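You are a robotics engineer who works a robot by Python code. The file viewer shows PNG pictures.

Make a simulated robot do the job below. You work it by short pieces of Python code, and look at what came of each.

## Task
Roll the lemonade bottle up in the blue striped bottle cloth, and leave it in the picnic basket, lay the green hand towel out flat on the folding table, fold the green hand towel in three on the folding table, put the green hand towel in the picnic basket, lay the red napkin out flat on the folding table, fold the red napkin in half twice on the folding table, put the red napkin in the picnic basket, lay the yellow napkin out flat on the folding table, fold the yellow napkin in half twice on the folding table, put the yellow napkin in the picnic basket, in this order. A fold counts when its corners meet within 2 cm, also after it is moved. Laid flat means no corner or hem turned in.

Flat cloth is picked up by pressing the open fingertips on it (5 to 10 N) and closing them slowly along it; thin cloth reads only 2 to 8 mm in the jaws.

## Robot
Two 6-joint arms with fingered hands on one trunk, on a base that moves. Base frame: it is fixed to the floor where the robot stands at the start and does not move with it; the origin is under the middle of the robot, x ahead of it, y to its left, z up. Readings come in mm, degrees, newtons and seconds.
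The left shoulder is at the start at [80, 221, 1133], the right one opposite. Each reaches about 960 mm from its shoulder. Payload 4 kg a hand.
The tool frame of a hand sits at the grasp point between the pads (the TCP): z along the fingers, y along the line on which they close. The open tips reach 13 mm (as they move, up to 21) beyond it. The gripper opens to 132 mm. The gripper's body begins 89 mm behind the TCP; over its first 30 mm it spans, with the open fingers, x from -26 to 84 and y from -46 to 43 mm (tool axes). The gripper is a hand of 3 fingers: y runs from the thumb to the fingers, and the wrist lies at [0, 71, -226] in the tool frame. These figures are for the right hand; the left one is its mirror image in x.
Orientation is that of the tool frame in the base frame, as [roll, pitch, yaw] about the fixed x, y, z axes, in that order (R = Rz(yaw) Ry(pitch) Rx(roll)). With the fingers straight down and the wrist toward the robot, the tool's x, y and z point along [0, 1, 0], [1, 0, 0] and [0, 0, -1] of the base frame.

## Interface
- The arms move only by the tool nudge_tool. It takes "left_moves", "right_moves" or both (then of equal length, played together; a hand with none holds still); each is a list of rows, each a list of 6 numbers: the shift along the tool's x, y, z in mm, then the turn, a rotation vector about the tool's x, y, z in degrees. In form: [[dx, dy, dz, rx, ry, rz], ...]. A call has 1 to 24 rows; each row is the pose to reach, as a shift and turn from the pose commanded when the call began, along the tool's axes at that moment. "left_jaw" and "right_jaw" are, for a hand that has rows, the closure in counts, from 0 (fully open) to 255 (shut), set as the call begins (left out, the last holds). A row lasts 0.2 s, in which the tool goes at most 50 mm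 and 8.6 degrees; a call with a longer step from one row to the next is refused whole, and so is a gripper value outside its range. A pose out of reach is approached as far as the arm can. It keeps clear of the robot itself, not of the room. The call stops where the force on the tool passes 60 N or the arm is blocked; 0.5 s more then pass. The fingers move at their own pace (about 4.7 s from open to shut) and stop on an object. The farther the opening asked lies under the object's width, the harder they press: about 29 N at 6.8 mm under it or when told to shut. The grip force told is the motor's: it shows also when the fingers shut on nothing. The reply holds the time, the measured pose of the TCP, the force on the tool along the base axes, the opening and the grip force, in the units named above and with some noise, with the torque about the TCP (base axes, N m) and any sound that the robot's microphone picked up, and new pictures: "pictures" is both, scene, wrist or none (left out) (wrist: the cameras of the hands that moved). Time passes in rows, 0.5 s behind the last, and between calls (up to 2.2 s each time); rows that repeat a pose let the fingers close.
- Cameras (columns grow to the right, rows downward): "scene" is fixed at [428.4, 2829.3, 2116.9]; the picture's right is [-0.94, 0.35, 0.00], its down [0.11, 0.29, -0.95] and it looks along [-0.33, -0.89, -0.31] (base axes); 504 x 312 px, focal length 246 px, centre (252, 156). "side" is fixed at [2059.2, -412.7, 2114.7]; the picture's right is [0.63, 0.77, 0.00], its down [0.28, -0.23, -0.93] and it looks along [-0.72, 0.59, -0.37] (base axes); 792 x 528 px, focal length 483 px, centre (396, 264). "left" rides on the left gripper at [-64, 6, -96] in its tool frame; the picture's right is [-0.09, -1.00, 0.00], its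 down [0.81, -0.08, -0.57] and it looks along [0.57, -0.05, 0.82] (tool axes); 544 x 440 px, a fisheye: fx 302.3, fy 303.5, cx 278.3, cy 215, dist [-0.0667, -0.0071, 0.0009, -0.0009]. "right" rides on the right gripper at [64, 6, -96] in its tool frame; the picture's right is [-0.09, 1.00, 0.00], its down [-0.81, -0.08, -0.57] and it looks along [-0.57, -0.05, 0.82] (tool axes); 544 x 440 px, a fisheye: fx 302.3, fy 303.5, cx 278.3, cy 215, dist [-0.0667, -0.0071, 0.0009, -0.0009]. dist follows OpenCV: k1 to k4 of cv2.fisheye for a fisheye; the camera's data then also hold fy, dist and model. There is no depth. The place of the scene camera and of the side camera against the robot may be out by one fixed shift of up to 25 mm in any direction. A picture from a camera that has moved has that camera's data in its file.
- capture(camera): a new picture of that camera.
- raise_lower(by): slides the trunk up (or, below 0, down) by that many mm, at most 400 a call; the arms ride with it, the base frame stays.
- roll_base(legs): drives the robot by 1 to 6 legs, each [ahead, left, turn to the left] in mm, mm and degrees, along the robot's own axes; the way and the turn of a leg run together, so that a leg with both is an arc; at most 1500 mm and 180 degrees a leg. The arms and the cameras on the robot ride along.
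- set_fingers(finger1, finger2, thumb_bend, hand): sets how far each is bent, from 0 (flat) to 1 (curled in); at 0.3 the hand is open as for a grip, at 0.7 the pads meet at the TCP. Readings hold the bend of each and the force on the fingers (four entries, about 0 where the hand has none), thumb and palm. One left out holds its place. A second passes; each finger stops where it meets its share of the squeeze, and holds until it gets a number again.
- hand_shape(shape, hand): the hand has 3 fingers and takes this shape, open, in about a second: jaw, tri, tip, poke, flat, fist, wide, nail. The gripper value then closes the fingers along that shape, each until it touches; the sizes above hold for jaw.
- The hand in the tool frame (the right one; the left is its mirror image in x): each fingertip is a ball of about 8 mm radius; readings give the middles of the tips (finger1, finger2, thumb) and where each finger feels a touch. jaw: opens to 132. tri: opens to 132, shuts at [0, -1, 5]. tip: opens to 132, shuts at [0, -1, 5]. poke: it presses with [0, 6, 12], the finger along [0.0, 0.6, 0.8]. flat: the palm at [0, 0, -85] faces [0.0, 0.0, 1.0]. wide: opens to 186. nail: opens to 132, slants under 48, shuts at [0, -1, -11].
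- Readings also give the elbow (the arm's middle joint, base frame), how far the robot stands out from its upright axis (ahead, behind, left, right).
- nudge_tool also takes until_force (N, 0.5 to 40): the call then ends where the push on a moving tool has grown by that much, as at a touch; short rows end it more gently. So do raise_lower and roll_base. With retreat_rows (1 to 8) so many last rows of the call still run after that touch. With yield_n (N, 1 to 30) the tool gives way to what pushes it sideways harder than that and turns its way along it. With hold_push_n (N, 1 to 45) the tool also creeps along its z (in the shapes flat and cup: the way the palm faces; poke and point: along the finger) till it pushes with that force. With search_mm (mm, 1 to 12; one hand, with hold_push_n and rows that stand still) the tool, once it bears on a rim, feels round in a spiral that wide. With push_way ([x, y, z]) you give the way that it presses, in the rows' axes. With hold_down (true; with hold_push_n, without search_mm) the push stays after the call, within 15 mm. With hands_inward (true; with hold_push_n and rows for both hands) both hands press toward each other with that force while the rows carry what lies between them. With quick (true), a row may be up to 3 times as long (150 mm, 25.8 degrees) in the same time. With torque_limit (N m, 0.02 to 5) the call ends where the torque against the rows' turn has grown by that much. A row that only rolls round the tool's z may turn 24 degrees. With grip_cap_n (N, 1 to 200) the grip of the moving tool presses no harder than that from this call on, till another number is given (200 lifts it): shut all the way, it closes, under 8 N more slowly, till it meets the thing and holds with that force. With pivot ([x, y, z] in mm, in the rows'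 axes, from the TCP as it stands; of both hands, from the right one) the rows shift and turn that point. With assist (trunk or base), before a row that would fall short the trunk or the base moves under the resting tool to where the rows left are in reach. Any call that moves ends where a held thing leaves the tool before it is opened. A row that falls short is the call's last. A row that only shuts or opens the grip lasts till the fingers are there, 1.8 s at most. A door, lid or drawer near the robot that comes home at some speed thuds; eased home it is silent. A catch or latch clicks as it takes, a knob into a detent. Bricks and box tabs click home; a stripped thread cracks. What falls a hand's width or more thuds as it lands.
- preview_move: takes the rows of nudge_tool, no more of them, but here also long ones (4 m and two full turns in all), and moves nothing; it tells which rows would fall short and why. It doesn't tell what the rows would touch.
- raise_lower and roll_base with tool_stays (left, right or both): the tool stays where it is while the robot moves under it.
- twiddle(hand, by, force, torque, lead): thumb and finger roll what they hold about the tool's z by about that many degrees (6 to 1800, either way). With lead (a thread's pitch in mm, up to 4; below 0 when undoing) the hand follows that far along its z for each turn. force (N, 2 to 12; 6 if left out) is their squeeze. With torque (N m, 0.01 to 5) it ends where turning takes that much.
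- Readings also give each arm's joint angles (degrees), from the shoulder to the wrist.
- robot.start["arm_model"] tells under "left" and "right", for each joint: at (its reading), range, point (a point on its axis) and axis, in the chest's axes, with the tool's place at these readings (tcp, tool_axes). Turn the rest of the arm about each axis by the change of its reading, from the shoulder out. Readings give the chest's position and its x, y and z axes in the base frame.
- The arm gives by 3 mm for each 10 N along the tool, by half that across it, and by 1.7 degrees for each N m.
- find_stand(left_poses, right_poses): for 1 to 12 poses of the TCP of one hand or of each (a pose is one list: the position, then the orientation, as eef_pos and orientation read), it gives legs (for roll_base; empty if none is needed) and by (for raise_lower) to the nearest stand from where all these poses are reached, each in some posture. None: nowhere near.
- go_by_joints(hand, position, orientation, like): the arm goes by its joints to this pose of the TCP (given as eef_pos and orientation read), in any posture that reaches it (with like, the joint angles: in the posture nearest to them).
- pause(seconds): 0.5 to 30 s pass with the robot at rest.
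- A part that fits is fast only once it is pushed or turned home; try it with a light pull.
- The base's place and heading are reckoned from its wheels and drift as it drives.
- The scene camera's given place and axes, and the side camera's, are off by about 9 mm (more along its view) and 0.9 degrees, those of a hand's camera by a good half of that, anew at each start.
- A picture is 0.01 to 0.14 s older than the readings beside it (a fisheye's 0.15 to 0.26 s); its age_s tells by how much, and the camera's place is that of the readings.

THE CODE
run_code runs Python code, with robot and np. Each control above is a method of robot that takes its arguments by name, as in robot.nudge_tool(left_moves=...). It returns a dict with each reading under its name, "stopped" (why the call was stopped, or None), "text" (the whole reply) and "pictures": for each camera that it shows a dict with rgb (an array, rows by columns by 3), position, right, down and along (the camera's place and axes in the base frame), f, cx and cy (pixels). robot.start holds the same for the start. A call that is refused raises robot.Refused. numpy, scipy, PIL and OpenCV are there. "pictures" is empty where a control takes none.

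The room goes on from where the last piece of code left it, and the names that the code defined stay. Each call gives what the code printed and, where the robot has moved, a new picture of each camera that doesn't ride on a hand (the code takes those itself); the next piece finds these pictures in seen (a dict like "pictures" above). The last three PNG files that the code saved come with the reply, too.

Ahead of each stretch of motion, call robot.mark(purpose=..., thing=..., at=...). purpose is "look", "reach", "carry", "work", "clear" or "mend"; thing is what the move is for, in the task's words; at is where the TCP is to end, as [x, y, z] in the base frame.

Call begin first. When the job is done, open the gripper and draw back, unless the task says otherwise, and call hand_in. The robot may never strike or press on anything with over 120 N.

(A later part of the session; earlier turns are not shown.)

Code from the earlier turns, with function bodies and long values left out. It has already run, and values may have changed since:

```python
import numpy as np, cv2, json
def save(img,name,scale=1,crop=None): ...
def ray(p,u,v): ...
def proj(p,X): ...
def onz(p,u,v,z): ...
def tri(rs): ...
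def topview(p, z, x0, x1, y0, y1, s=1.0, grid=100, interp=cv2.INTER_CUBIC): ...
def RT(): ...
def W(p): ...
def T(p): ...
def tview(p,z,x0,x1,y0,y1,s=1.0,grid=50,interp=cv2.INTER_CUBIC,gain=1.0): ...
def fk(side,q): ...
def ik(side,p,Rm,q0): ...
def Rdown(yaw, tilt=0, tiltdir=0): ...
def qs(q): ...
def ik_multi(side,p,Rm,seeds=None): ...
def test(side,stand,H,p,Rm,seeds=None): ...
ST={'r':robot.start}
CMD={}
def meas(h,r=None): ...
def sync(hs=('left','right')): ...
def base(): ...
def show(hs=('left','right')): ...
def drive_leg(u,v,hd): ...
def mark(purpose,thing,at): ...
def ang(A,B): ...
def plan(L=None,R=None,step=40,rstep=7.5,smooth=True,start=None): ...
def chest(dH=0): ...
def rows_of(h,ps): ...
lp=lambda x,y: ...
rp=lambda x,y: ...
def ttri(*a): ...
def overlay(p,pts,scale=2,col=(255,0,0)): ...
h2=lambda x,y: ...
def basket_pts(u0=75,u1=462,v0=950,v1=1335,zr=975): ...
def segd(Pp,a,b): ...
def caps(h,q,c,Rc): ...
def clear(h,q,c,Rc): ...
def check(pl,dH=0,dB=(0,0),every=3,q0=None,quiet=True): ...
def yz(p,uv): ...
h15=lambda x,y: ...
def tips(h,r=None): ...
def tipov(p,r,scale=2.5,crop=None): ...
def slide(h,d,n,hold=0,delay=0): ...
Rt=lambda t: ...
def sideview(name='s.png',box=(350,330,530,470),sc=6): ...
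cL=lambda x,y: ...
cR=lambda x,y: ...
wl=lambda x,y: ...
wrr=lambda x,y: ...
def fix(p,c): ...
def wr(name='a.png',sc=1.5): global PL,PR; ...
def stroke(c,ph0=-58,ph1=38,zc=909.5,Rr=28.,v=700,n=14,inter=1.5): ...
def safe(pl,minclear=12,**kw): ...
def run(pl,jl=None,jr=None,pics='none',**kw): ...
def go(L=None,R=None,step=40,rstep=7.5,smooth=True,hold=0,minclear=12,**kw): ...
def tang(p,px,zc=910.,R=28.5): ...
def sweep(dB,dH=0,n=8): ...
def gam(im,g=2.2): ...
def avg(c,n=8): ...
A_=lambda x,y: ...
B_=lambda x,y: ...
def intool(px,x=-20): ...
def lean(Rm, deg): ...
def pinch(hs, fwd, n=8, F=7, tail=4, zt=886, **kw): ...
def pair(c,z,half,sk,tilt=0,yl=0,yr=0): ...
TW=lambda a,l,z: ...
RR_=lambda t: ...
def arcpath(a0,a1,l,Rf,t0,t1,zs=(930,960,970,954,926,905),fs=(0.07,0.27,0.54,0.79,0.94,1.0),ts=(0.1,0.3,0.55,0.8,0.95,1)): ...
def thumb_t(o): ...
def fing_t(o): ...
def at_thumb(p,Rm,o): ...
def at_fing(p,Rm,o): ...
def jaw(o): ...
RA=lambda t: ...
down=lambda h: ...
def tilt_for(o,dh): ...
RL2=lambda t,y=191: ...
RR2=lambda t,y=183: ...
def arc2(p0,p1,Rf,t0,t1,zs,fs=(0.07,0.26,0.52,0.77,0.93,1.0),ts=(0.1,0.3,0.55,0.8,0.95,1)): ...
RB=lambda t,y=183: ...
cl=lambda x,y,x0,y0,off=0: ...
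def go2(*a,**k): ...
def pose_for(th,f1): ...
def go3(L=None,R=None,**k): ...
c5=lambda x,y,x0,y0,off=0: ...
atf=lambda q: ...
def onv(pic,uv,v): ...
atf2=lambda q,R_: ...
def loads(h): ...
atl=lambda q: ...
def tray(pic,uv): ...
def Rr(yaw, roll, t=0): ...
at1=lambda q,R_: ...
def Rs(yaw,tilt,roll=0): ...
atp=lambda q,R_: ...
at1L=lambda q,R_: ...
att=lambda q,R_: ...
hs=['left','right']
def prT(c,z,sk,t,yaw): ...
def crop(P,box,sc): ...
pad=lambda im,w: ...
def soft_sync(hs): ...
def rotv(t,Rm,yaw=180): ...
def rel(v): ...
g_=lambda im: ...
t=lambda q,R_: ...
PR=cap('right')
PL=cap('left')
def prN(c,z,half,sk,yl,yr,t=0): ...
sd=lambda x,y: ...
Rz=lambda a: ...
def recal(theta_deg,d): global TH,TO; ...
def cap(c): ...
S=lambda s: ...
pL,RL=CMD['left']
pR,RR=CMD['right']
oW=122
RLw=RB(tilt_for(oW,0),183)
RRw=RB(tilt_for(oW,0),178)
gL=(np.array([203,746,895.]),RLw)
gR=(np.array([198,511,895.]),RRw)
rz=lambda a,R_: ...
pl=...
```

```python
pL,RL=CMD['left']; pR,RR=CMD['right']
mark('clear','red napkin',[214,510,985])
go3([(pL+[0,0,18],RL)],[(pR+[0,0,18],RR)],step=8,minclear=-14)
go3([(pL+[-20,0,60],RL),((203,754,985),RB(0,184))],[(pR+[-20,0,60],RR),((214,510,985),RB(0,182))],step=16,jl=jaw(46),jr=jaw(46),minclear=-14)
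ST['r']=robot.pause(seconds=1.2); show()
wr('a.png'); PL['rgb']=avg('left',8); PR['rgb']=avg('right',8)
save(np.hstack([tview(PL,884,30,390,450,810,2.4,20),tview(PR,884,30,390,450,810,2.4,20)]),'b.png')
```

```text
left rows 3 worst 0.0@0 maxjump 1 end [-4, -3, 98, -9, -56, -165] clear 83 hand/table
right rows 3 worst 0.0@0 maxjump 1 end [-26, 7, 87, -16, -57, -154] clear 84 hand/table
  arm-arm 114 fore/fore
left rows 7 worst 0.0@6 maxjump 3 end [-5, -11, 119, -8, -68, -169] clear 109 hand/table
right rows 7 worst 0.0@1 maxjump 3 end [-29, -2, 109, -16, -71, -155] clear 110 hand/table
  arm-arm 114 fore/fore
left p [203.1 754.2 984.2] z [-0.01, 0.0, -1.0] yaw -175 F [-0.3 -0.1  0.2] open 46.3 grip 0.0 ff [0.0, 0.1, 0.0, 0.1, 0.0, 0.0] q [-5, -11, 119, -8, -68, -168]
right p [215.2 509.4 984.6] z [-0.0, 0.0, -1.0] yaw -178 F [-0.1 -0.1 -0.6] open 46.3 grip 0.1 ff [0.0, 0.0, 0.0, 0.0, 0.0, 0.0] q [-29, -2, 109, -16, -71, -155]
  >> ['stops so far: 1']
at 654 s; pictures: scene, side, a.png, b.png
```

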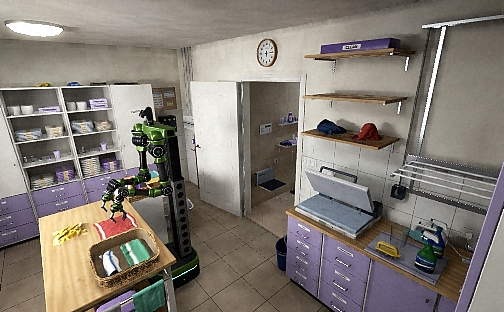

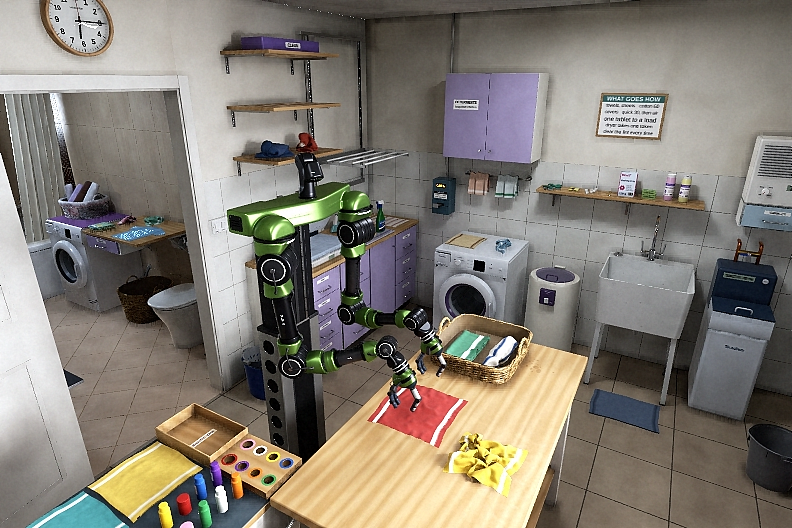

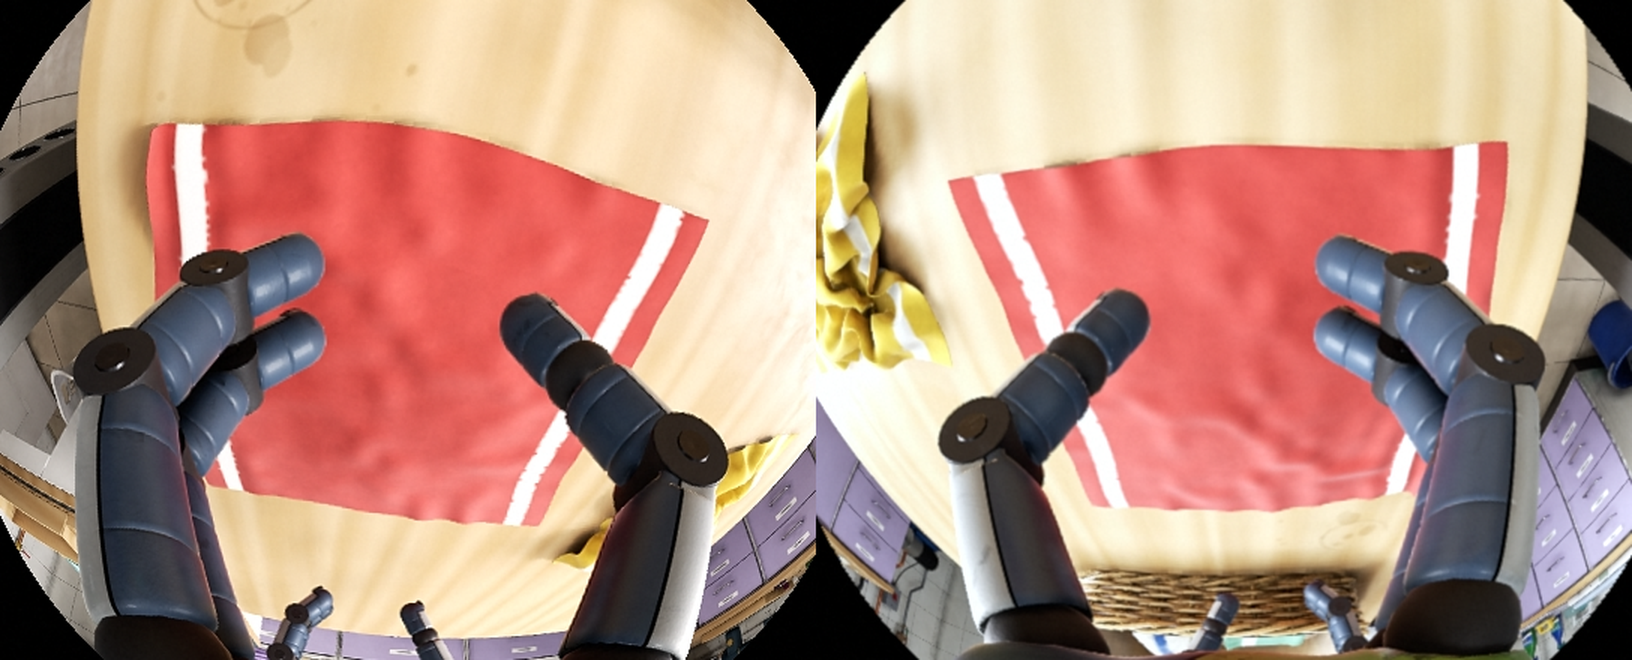

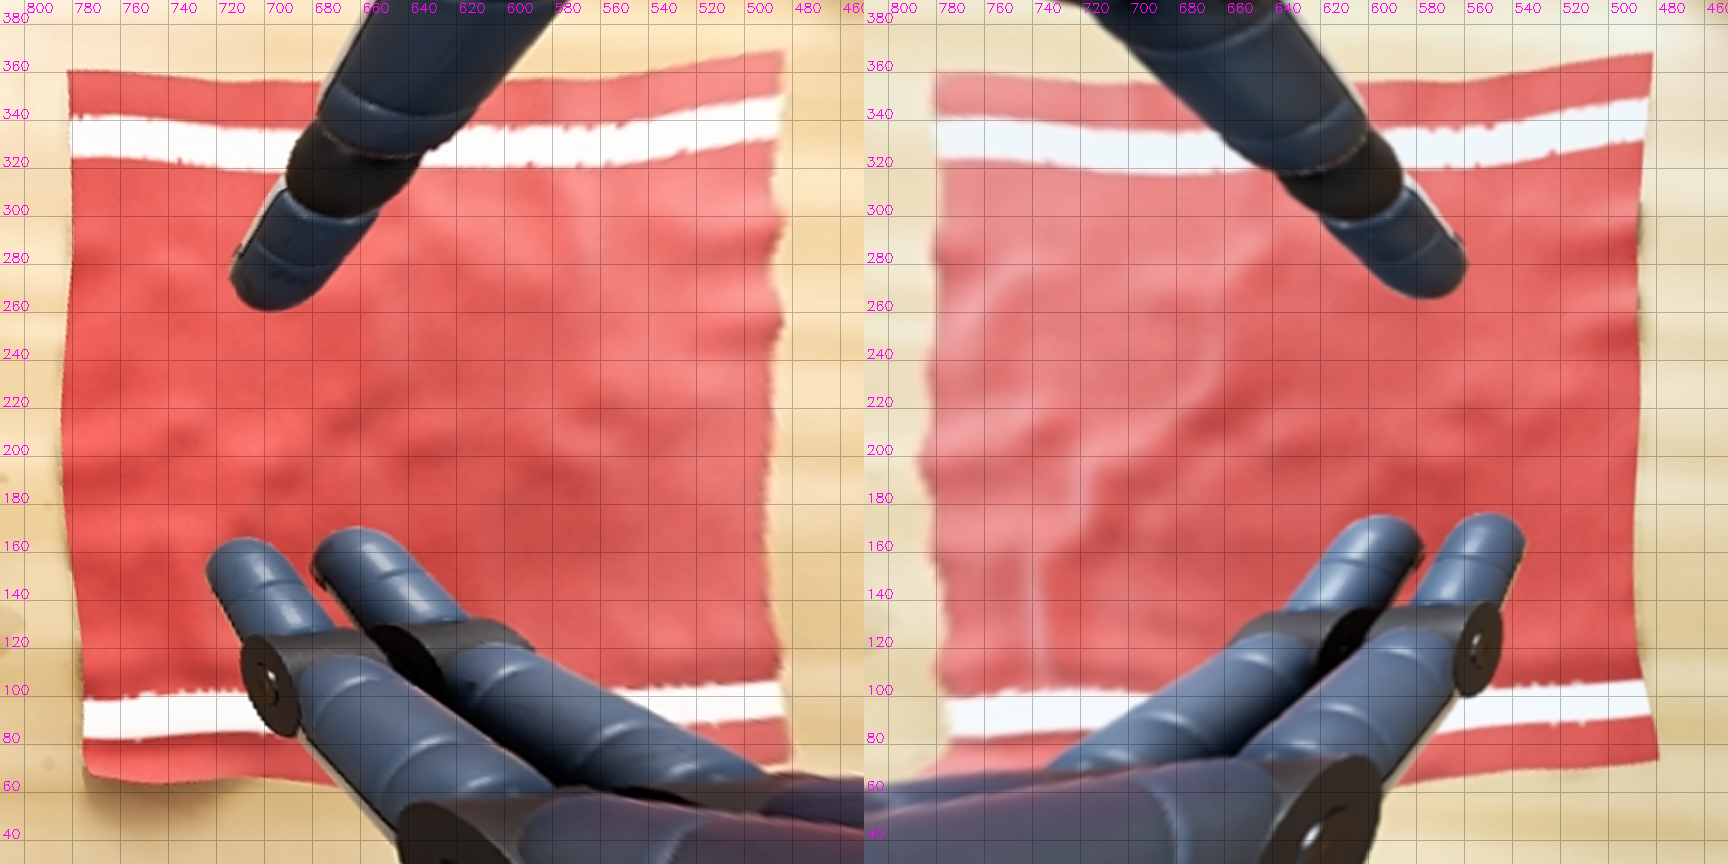

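```python
ps=cap('side'); ps['rgb']=avg('side',16)
A=crop(PL,(75,65,155,145),9); B=crop(ps,(385,370,425,410),18)
save(np.hstack([A,B]),'a.png')
save(np.hstack([tview(PL,884,40,120,740,820,6,10),tview(PL,884,320,400,740,820,6,10)]),'b.png')
save(np.hstack([tview(PR,884,40,120,450,530,6,10),tview(PR,884,320,400,450,530,6,10)]),'c.png')
```

```text
at 654 s; pictures: a.png, b.png, c.png
```

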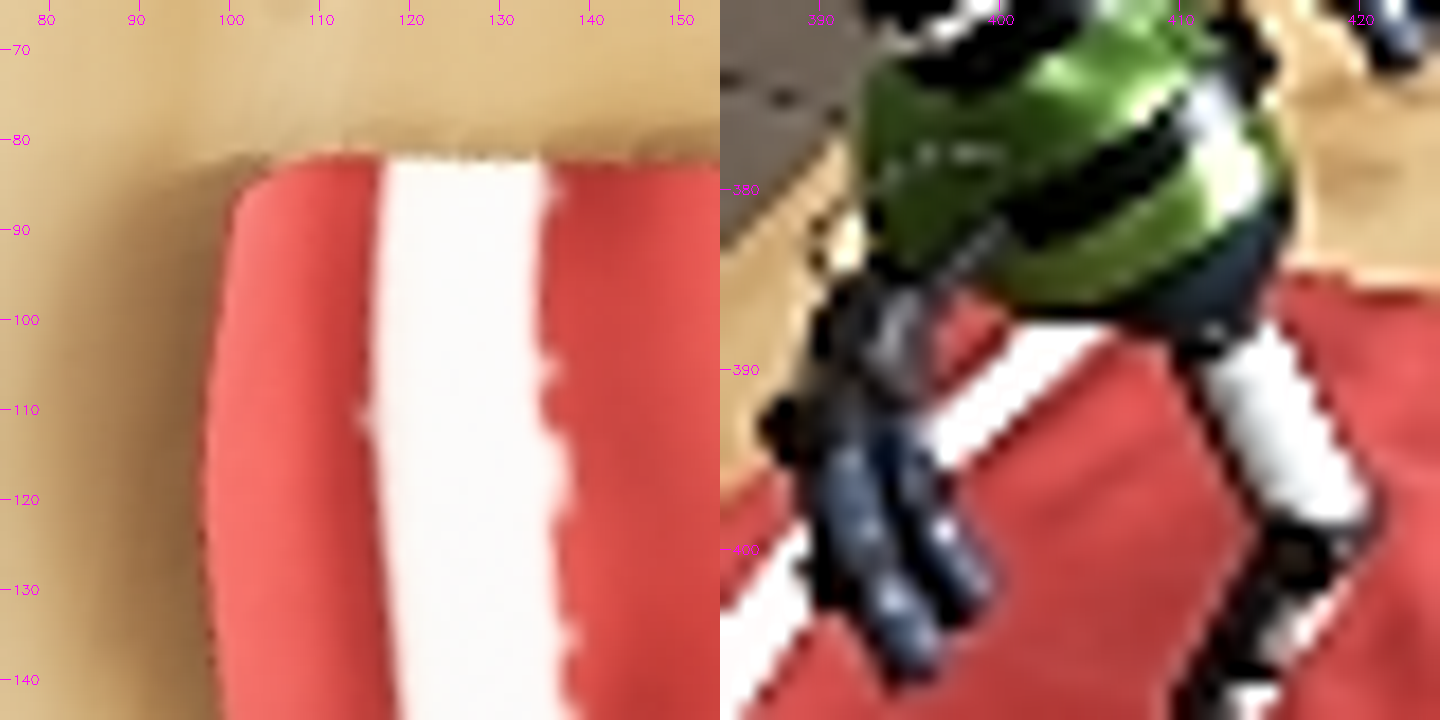

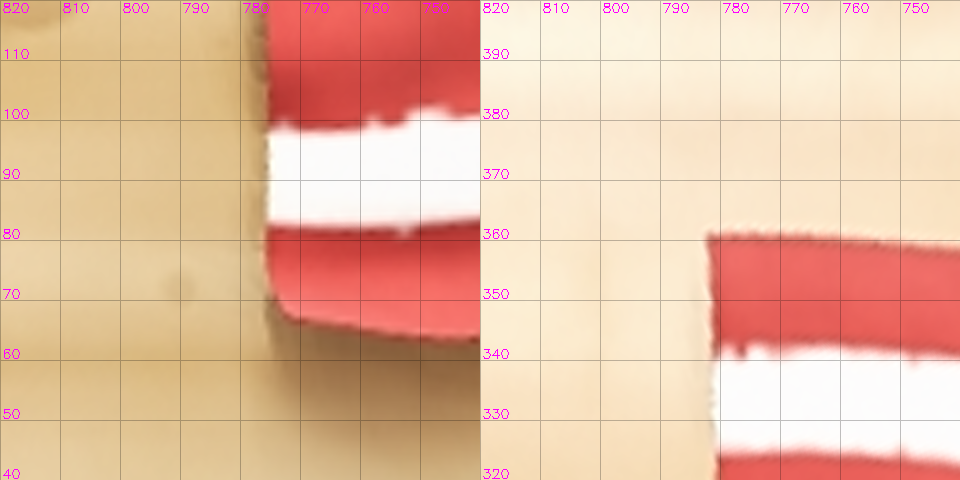

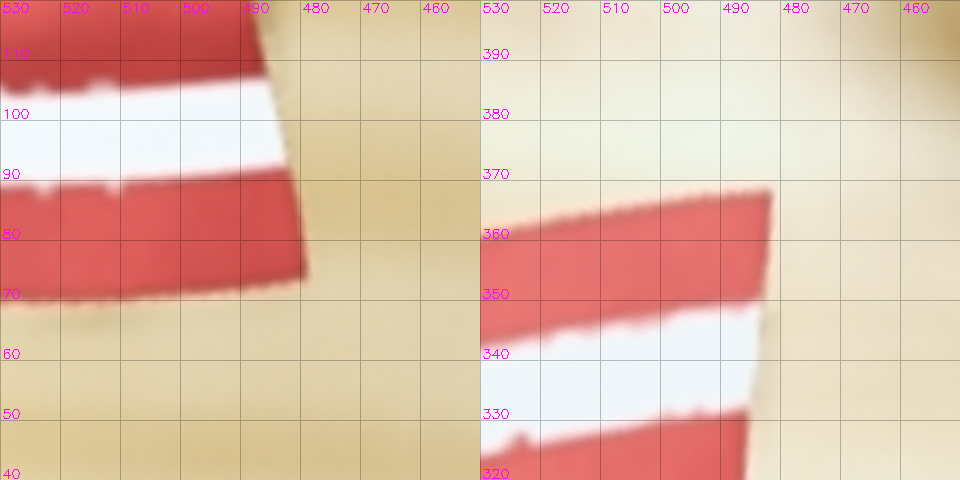

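```python
pc_=cap('scene'); pc_['rgb']=avg('scene',16)
save(g_(pc_['rgb']),'a.png',6,(60,190,240,312))
save(g_(ps['rgb']),'b.png',5,(480,380,640,528))
Bn=base()[:2]; H=chest()[0][2]; print(Bn,H)
def tst(lbl,B,H,c,z,half,sk,yl,yr,t):
    l,r=prN(c,z,half,sk,yl,yr,t); print(lbl,'L',np.round(l[0][:2]),test('left',B,H,*l),'| R',np.round(r[0][:2]),test('right',B,H,*r))
for sk in (30,36):
  for F in ((150,700),(180,720)):
    d=np.array([np.cos(np.radians(sk)),np.sin(np.radians(sk))])
    tst(f'td {sk} {F}',Bn,H,np.array(F)+135*d,1030,122,sk,0,-8,8)
    tst(f'end {sk} {F}',Bn,H,F,912,122,sk,0,-8,20)
```

```text
(np.float64(-257.2228493571211), np.float64(565.4435375506221)) 1520.3
td 30 (150, 700) L [206. 873.] [7, -10, 123, -18, -68, -157] e=0 elbow=[-209.  783. 1145.] | R [328. 662.] [-34, 19, 88, -9, -60, -167] e=0 elbow=[ -46.  433. 1179.]
end 30 (150, 700) L [ 89. 806.] [-20, -34, 115, -58, -51, -104] e=0 elbow=[-347.  849. 1189.] | R [211. 594.] [-36, -9, 98, -19, -31, -154] e=0 elbow=[-195.  333. 1144.]
td 30 (180, 720) L [236. 893.] [10, -5, 119, -16, -68, -160] e=0 elbow=[-176.  787. 1144.] | R [358. 682.] [-34, 25, 79, -9, -57, -166] e=0 elbow=[ -18.  452. 1197.]
end 30 (180, 720) L [119. 826.] [-11, -31, 114, -53, -45, -113] e=0 elbow=[-335.  816. 1178.] | R [241. 614.] [-35, -3, 92, -19, -31, -155] e=0 elbow=[-166.  354. 1144.]
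td 36 (150, 700) L [188. 878.] [6, -12, 125, -23, -70, -151] e=0 elbow=[-222.  782. 1146.] | R [331. 681.] [-34, 21, 85, -5, -58, -172] e=3 elbow=[ -38.  441. 1185.]
end 36 (150, 700) L [ 78. 799.] [-27, -33, 115, -60, -63, -96] e=0 elbow=[-334.  867. 1186.] | R [222. 601.] [-33, -7, 96, -5, -29, -171] e=0 elbow=[-186.  340. 1144.]
td 36 (180, 720) L [218. 898.] [9, -7, 121, -21, -70, -154] e=0 elbow=[-189.  785. 1144.] | R [361. 701.] [-34, 27, 76, -5, -55, -172] e=2 elbow=[ -10.  459. 1204.]
end 36 (180, 720) L [108. 819.] [-17, -30, 114, -58, -55, -104] e=0 elbow=[-328.  833. 1177.] | R [252. 621.] [-33, -2, 90, -5, -29, -171] e=0 elbow=[-156.  360. 1145.]
at 654 s; pictures: a.png, b.png
```

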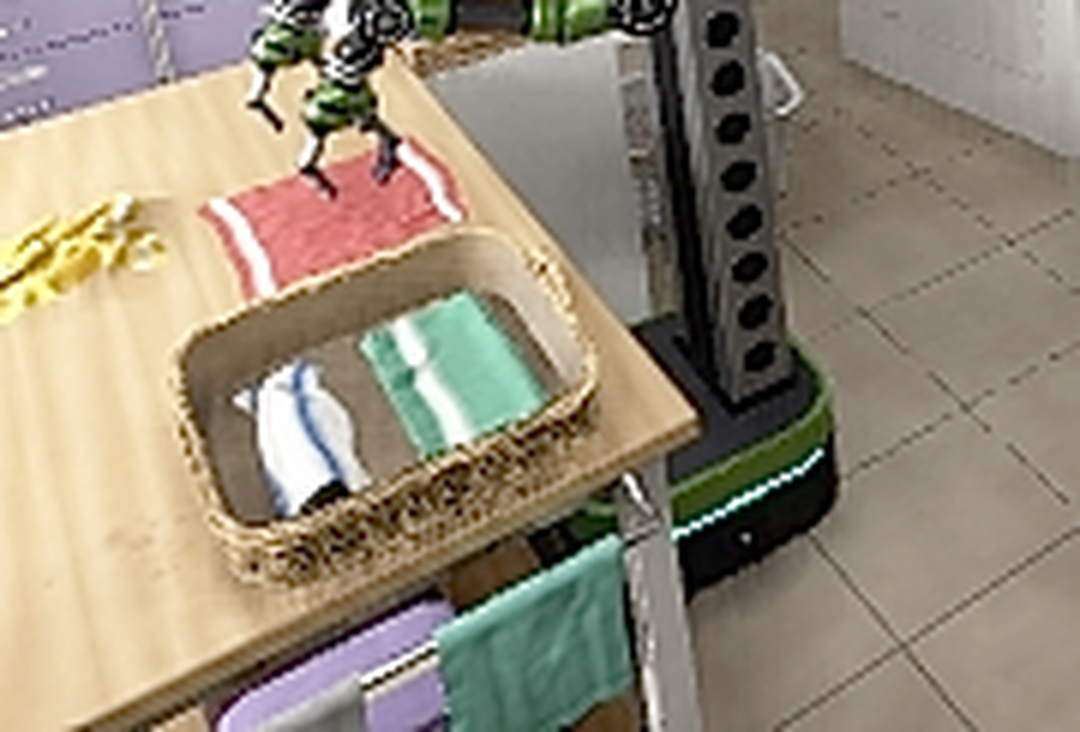

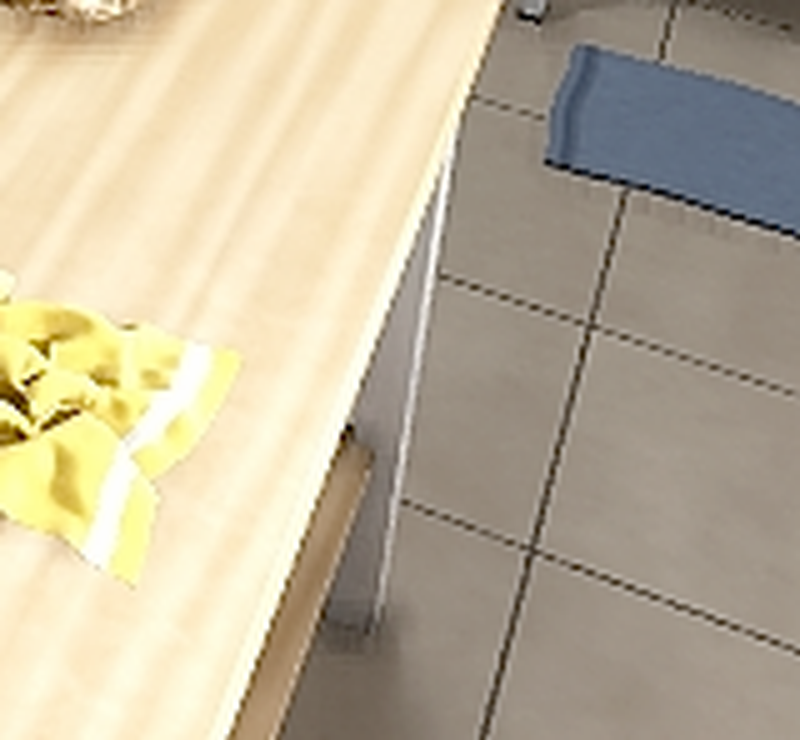

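```python
PLa,PRa=PL,PR
RL1=RB(tilt_for(46,0),183); RR1=RB(tilt_for(46,0),181.6)
gL=np.array([214.5,757,895.]); gR=np.array([221.3,511,895.])
mark('reach','red napkin',gR)
go([(gL+[0,0,30],RL1)],[(gR+[0,0,30],RR1)],step=20,minclear=-14); show()
wr('w.png'); PL['rgb']=avg('left',8); PR['rgb']=avg('right',8)
print(proj(PL,W([68,773,890])))
save(np.hstack([crop(PL,(20,85,110,175),8),crop(PLa,(75,65,165,155),8)]),'a.png')
save(np.hstack([tview(PL,884,30,390,690,810,2.4,20),tview(PR,884,30,390,450,570,2.4,20)]),'b.png')
```

```text
left rows 4 worst 0.0@2 maxjump 3 end [-4, -10, 107, -6, -59, -170] clear 109 cam/basket
right rows 4 worst 0.0@0 maxjump 3 end [-28, -1, 98, -17, -62, -152] clear 110 hand/table
  arm-arm 122 fore/fore
left p [215.1 757.7 923.9] z [-0.02, 0.0, -1.0] yaw -177 F [-1.   0.2  0.6] open 46.3 grip 0.1 ff [0.0, 0.0, 0.0, 0.0, 0.0, 0.0] q [-4, -10, 108, -7, -59, -170]
right p [222.5 510.6 924.1] z [-0.02, 0.01, -1.0] yaw -178 F [-0.1 -0.2  0.6] open 46.3 grip 0.1 ff [0.1, 0.0, 0.0, 0.1, 0.0, 0.0] q [-28, -1, 98, -16, -62, -153]
  >> ["left joints allow a turn about the tool's z of: [0.0, -100.0]", "right joints allow a turn about the tool's z of: [90.0, -10.0]", 'stops so far: 1']
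[ 39.1 122.9]
at 656 s; pictures: scene, side, w.png, a.png, b.png
```

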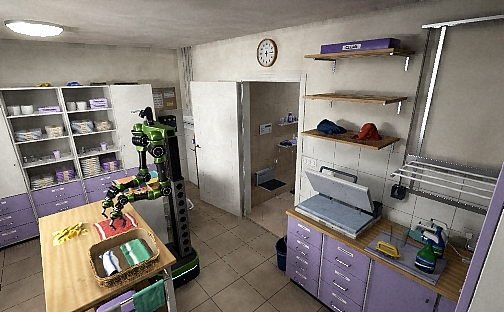

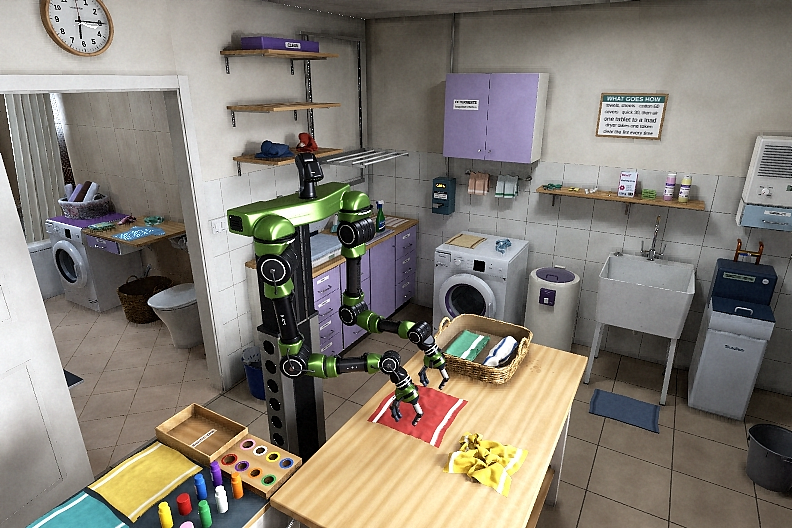

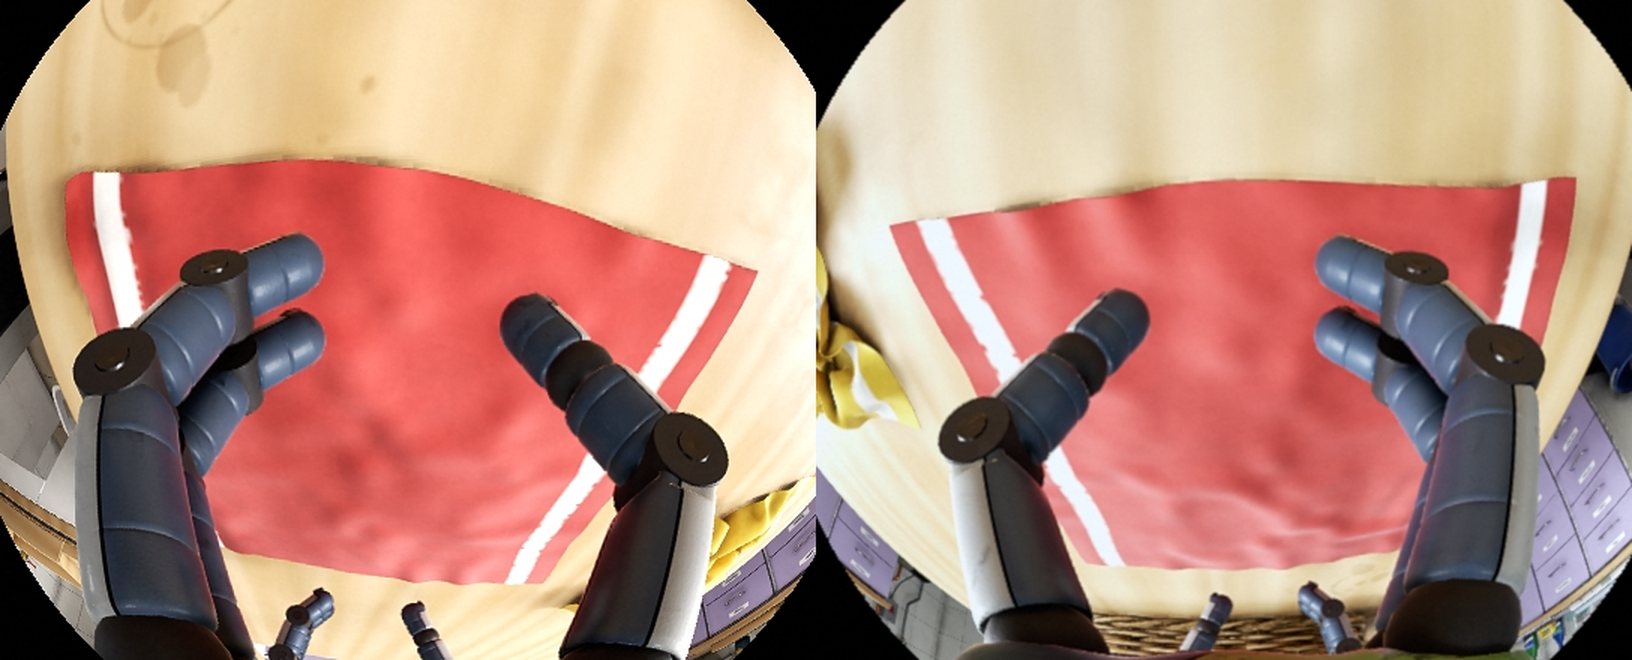

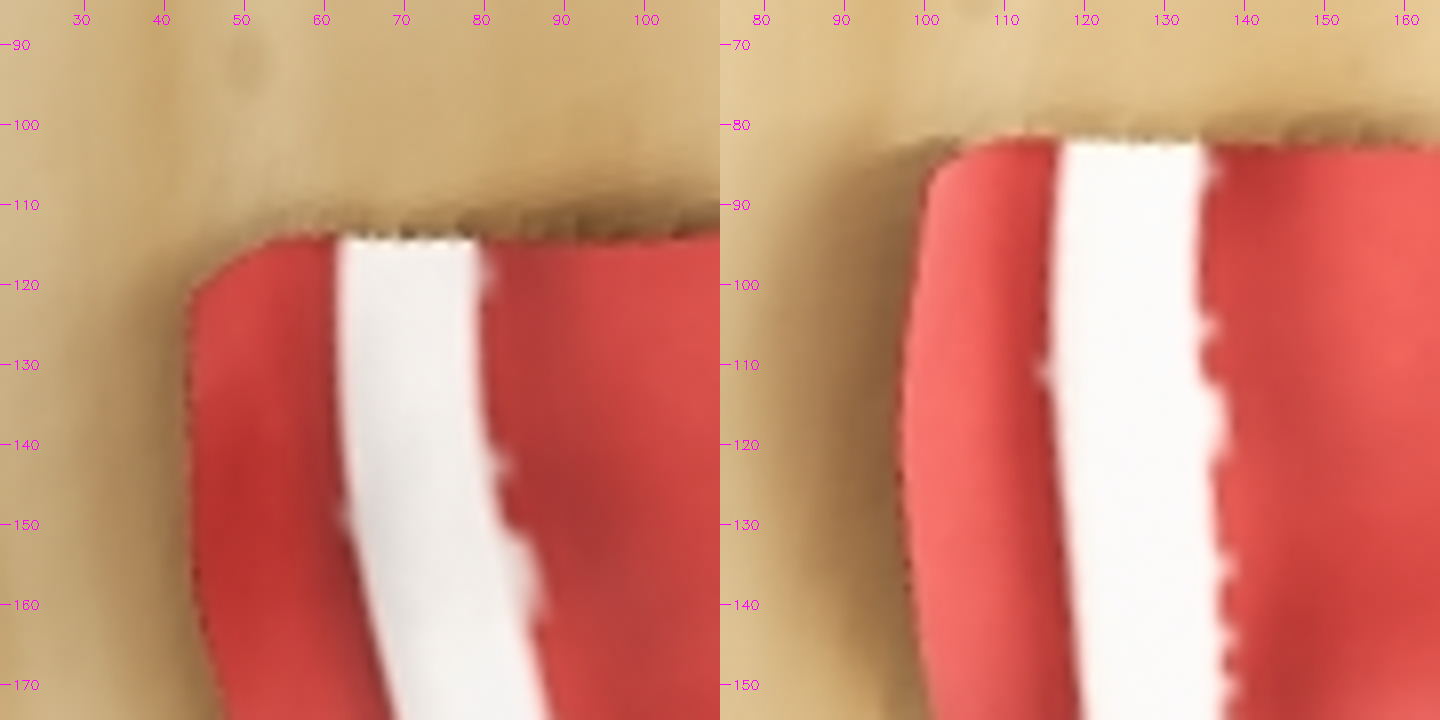

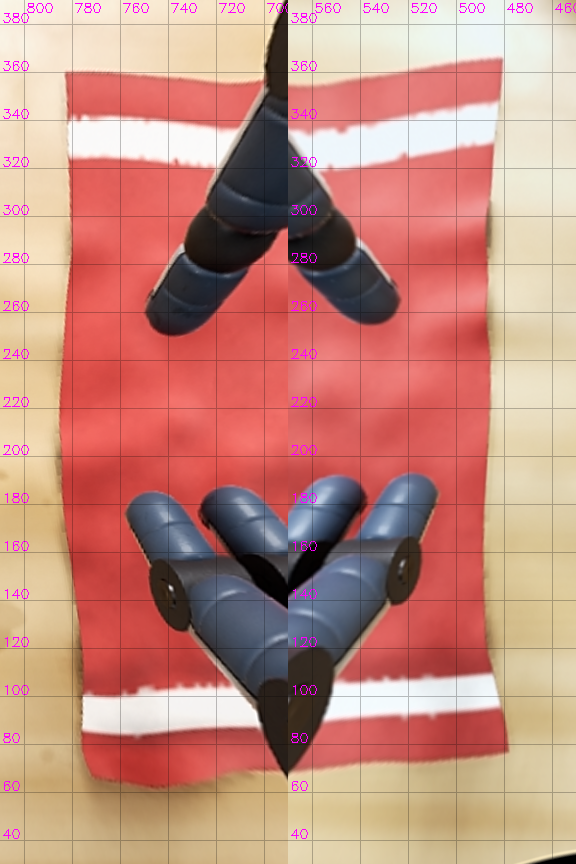

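```python
print('corner',ttri((PL,(43.3,121)),(PLa,(100.7,86.5))))
print('stripe outer',ttri((PL,(61.8,113.8)),(PLa,(117,81.7))))
print('stripe inner',ttri((PL,(79,114.3)),(PLa,(134.8,82.3))))
for nm,a,b in(('FL',wl(757,271),wl(708.5,220)),): print(nm,ttri((PL,a),(PLa,b)))
for nm,a,b in(('FR',wrr(890,225),wrr(948.5,181)),('NR',wrr(1576,177),wrr(1507,142))): print(nm,ttri((PR,a),(PRa,b)))
```

```text
corner (array([ 68.3, 772.6, 885.8]), array([0., 0.]))
stripe outer (array([ 77.7, 773.6, 875.5]), array([0.3, 0.3]))
stripe inner (array([ 94.7, 773.6, 876.8]), array([0.3, 0.3]))
FL (array([364.8, 781.3, 878.9]), array([0.1, 0.1]))
FR (array([376.3, 483.6, 873.4]), array([0.2, 0.2]))
NR (array([ 67.2, 480.6, 874.4]), array([0.1, 0.1]))
at 656 s; pictures: none, as the robot has not moved
```

```python
Rsm=RB(6,183)
f=lambda u,z:at_fing((u,755,z),Rsm,46)
mark('work','red napkin',f(67,889)[0])
go(L=[f(130,908),f(95,894.5),f(80,893.5),f(68,893)],step=[18,12,6,6],minclear=-14)
run(plan([f(67,884)]),until_force=4) if False else run(plan(L=[f(67,884)],step=2.5),until_force=4)
show(['left']); print(tips('left'))
p,Rm=CMD['left']
mark('reach','red napkin',gL)
go(L=[(p+[0,0,16],Rm),(p+[25,0,40],RB(3,183))],step=[8,14],minclear=-14); show(['left'])
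PL=cap('left'); PL['rgb']=avg('left',6)
save(np.hstack([PL['rgb']]),'a.png',2)
save(tview(PL,884,30,150,690,810,6,10),'b.png')
```

```text
left rows 11 worst 0.0@1 maxjump 4 end [-9, -32, 117, -15, -42, -158] clear 86 hand/table
  arm-arm 128 fore/fore
STOPPED stopped in row 4 (left hand): the force on the tool changed by as much as was asked; the commanded pose now lies on the row's line, as far along as the tool got
left p [ 97.5 756.2 897.8] z [0.1, 0.01, -1.0] yaw -177 F [0.  0.  2.1] open 46.2 grip 0.0 ff [0.0, 0.0, 0.1, 0.0, 0.0, 0.0] q [-9, -31, 117, -16, -42, -157]
  >> ["left joints allow a turn about the tool's z of: [0.0, -110.0]", 'stops so far: 1', "stopped in row 4 (left hand): the force on the tool changed by as much as was asked; the commanded pose now lies on the row's line, as far along as the tool got"]
[[ 66.5 766.3 889.5]
 [ 68.3 742.1 889.2]
 [129.6 758.3 896.8]]
left rows 5 worst 0.0@1 maxjump 3 end [-7, -27, 121, -10, -53, -165] clear 89 hand/table
  arm-arm 150 fore/fore
left p [122.1 756.  938. ] z [0.06, 0.0, -1.0] yaw -177 F [-0.9 -0.3  0.3] open 46.1 grip 0.1 ff [0.0, 0.1, 0.0, 0.0, 0.0, 0.0] q [-7, -27, 122, -10, -52, -164]
  >> ["left joints allow a turn about the tool's z of: [0.0, -100.0]", 'stops so far: 1']
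at 661 s; pictures: scene, side, a.png, b.png
```

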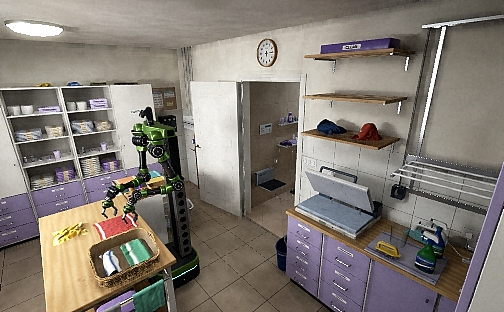

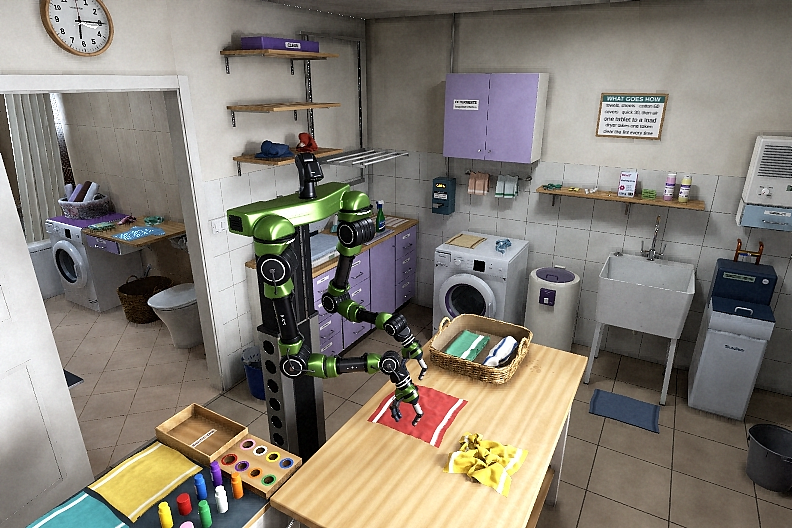

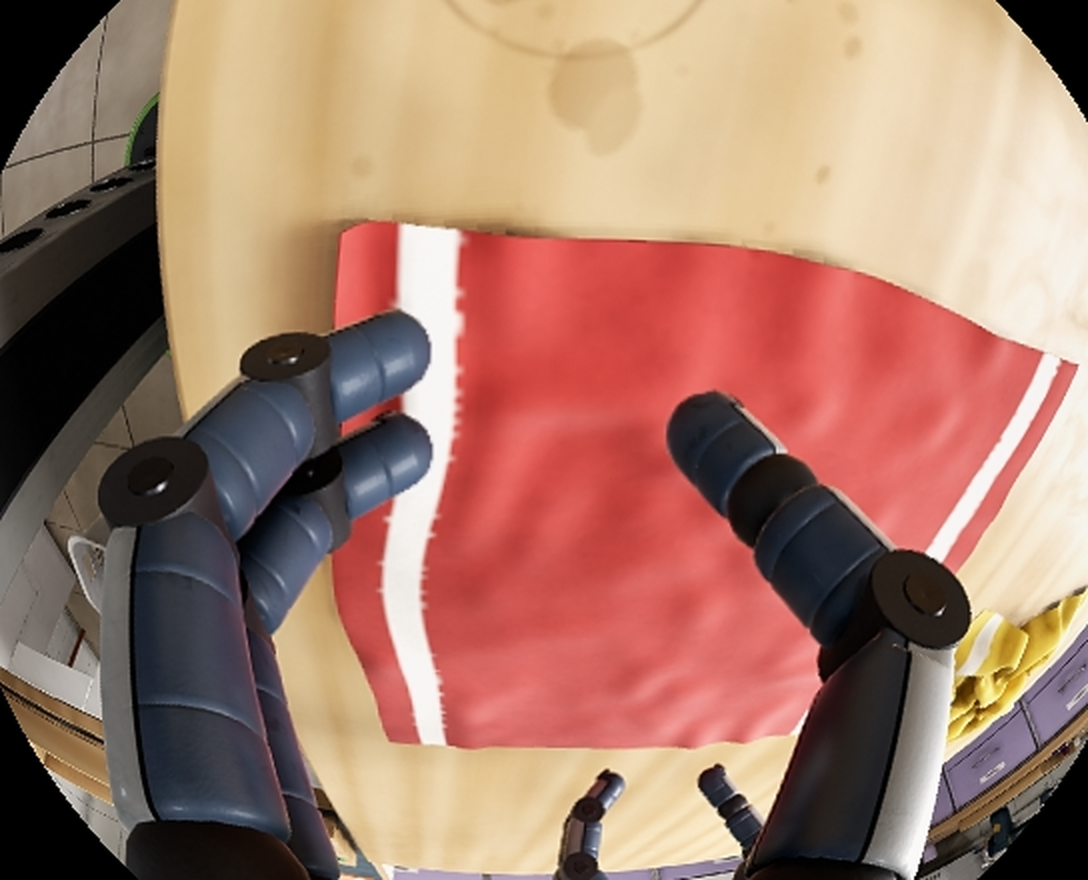

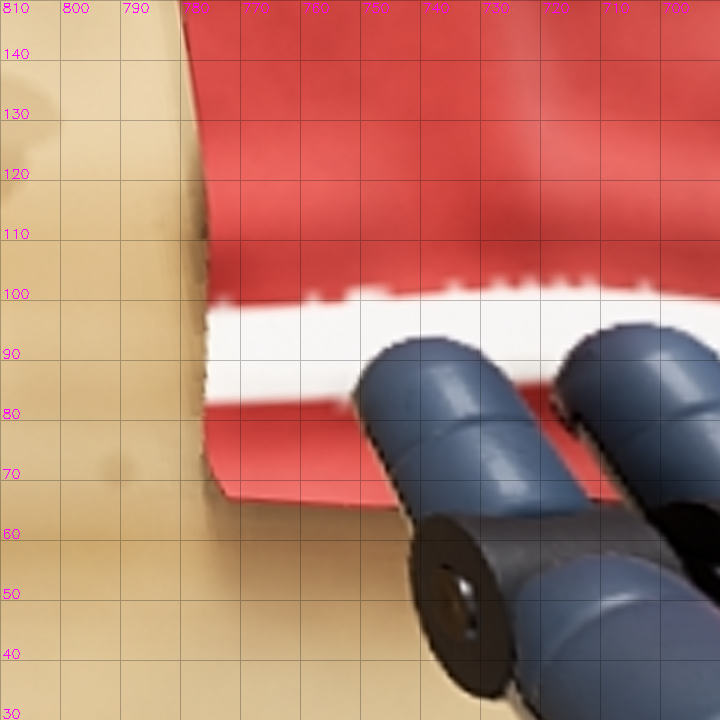

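```python
gL=np.array([214.5,757,895.]); gR=np.array([220.8,511,895.])
mark('reach','red napkin',gR)
go([(np.array([180,757,930.]),RB(1,183)),(gL+[0,0,13],RL1)],[(gR+[0,0,27],RR1),(gR+[0,0,13],RR1)],step=[20,14],minclear=-14,hold=1)
run(plan([(gL-[0,0,8],RL1)],[(gR-[0,0,8],RR1)],step=3),until_force=4)
run({h:[CMD[h]]*4 for h in hs},hold_push_n=7); soft_sync(hs); show(); print(tips('left'),tips('right'))
wr('b.png'); PL0,PR0=PL,PR
mark('work','red napkin',CMD['right'][0])
run({h:[CMD[h]]*11 for h in hs},hold_push_n=7,jl=255,jr=255); soft_sync(hs); show(); print(tips('left'),tips('right'))
wr('a.png')
save(np.hstack([tview(PL0,884,30,390,690,810,2.4,20),tview(PL,884,30,390,690,810,2.4,20),tview(PR0,884,30,390,450,570,2.4,20),tview(PR,884,30,390,450,570,2.4,20)]),'c.png')
```

```text
left rows 7 worst 0.0@4 maxjump 4 end [-4, -10, 105, -7, -56, -169] clear 93 hand/table
right rows 7 worst 0.0@0 maxjump 1 end [-28, -1, 95, -17, -59, -152] clear 93 hand/table
  arm-arm 125 fore/fore
left p [214.2 756.7 894.6] z [-0.01, 0.0, -1.0] yaw -177 F [-1.3  0.3  6.3] open 45.1 grip 0.1 ff [0.0, 0.0, 0.0, 0.1, 0.0, 0.0] q [-4, -10, 103, -7, -53, -169]
right p [222.  510.9 895.6] z [-0.01, 0.01, -1.0] yaw -178 F [-0.6 -0.9  7.6] open 45.1 grip 0.1 ff [0.0, 0.0, 0.0, 0.0, 0.0, 0.0] q [-28, -1, 93, -18, -57, -151]
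  >> ["left joints allow a turn about the tool's z of: [0.0, -110.0]", "right joints allow a turn about the tool's z of: [100.0, -10.0]", 'stops so far: 1']
[[182.3 767.1 889.2]
 [184.2 742.8 889.2]
 [245.1 758.5 890.2]] [[191.4 498.2 890.9]
 [190.9 521.9 891.4]
 [253.6 512.  891.3]]
left p [214.8 756.4 893.5] z [-0.01, -0.0, -1.0] yaw -177 F [ 0.9 -0.8  5.8] open 0.0 grip 29.2 ff [0.0, 0.1, 0.0, 0.0, 0.0, 0.0] q [-4, -10, 102, -7, -53, -169]
right p [221.8 511.3 894.6] z [-0.02, 0.01, -1.0] yaw -178 F [-1.3  1.8  7.1] open 0.0 grip 29.0 ff [0.0, 0.1, 0.0, 0.0, 0.0, 0.0] q [-28, -1, 93, -17, -57, -151]
  >> ["left joints allow a turn about the tool's z of: [0.0, -110.0]", "right joints allow a turn about the tool's z of: [100.0, -10.0]", 'stops so far: 1']
[[213.  768.2 889.5]
 [215.  744.3 889.4]
 [222.7 756.6 891.1]] [[219.3 499.  890.1]
 [218.1 522.9 889.7]
 [229.  511.7 891.8]]
at 671 s; pictures: scene, side, b.png, a.png, c.png
```

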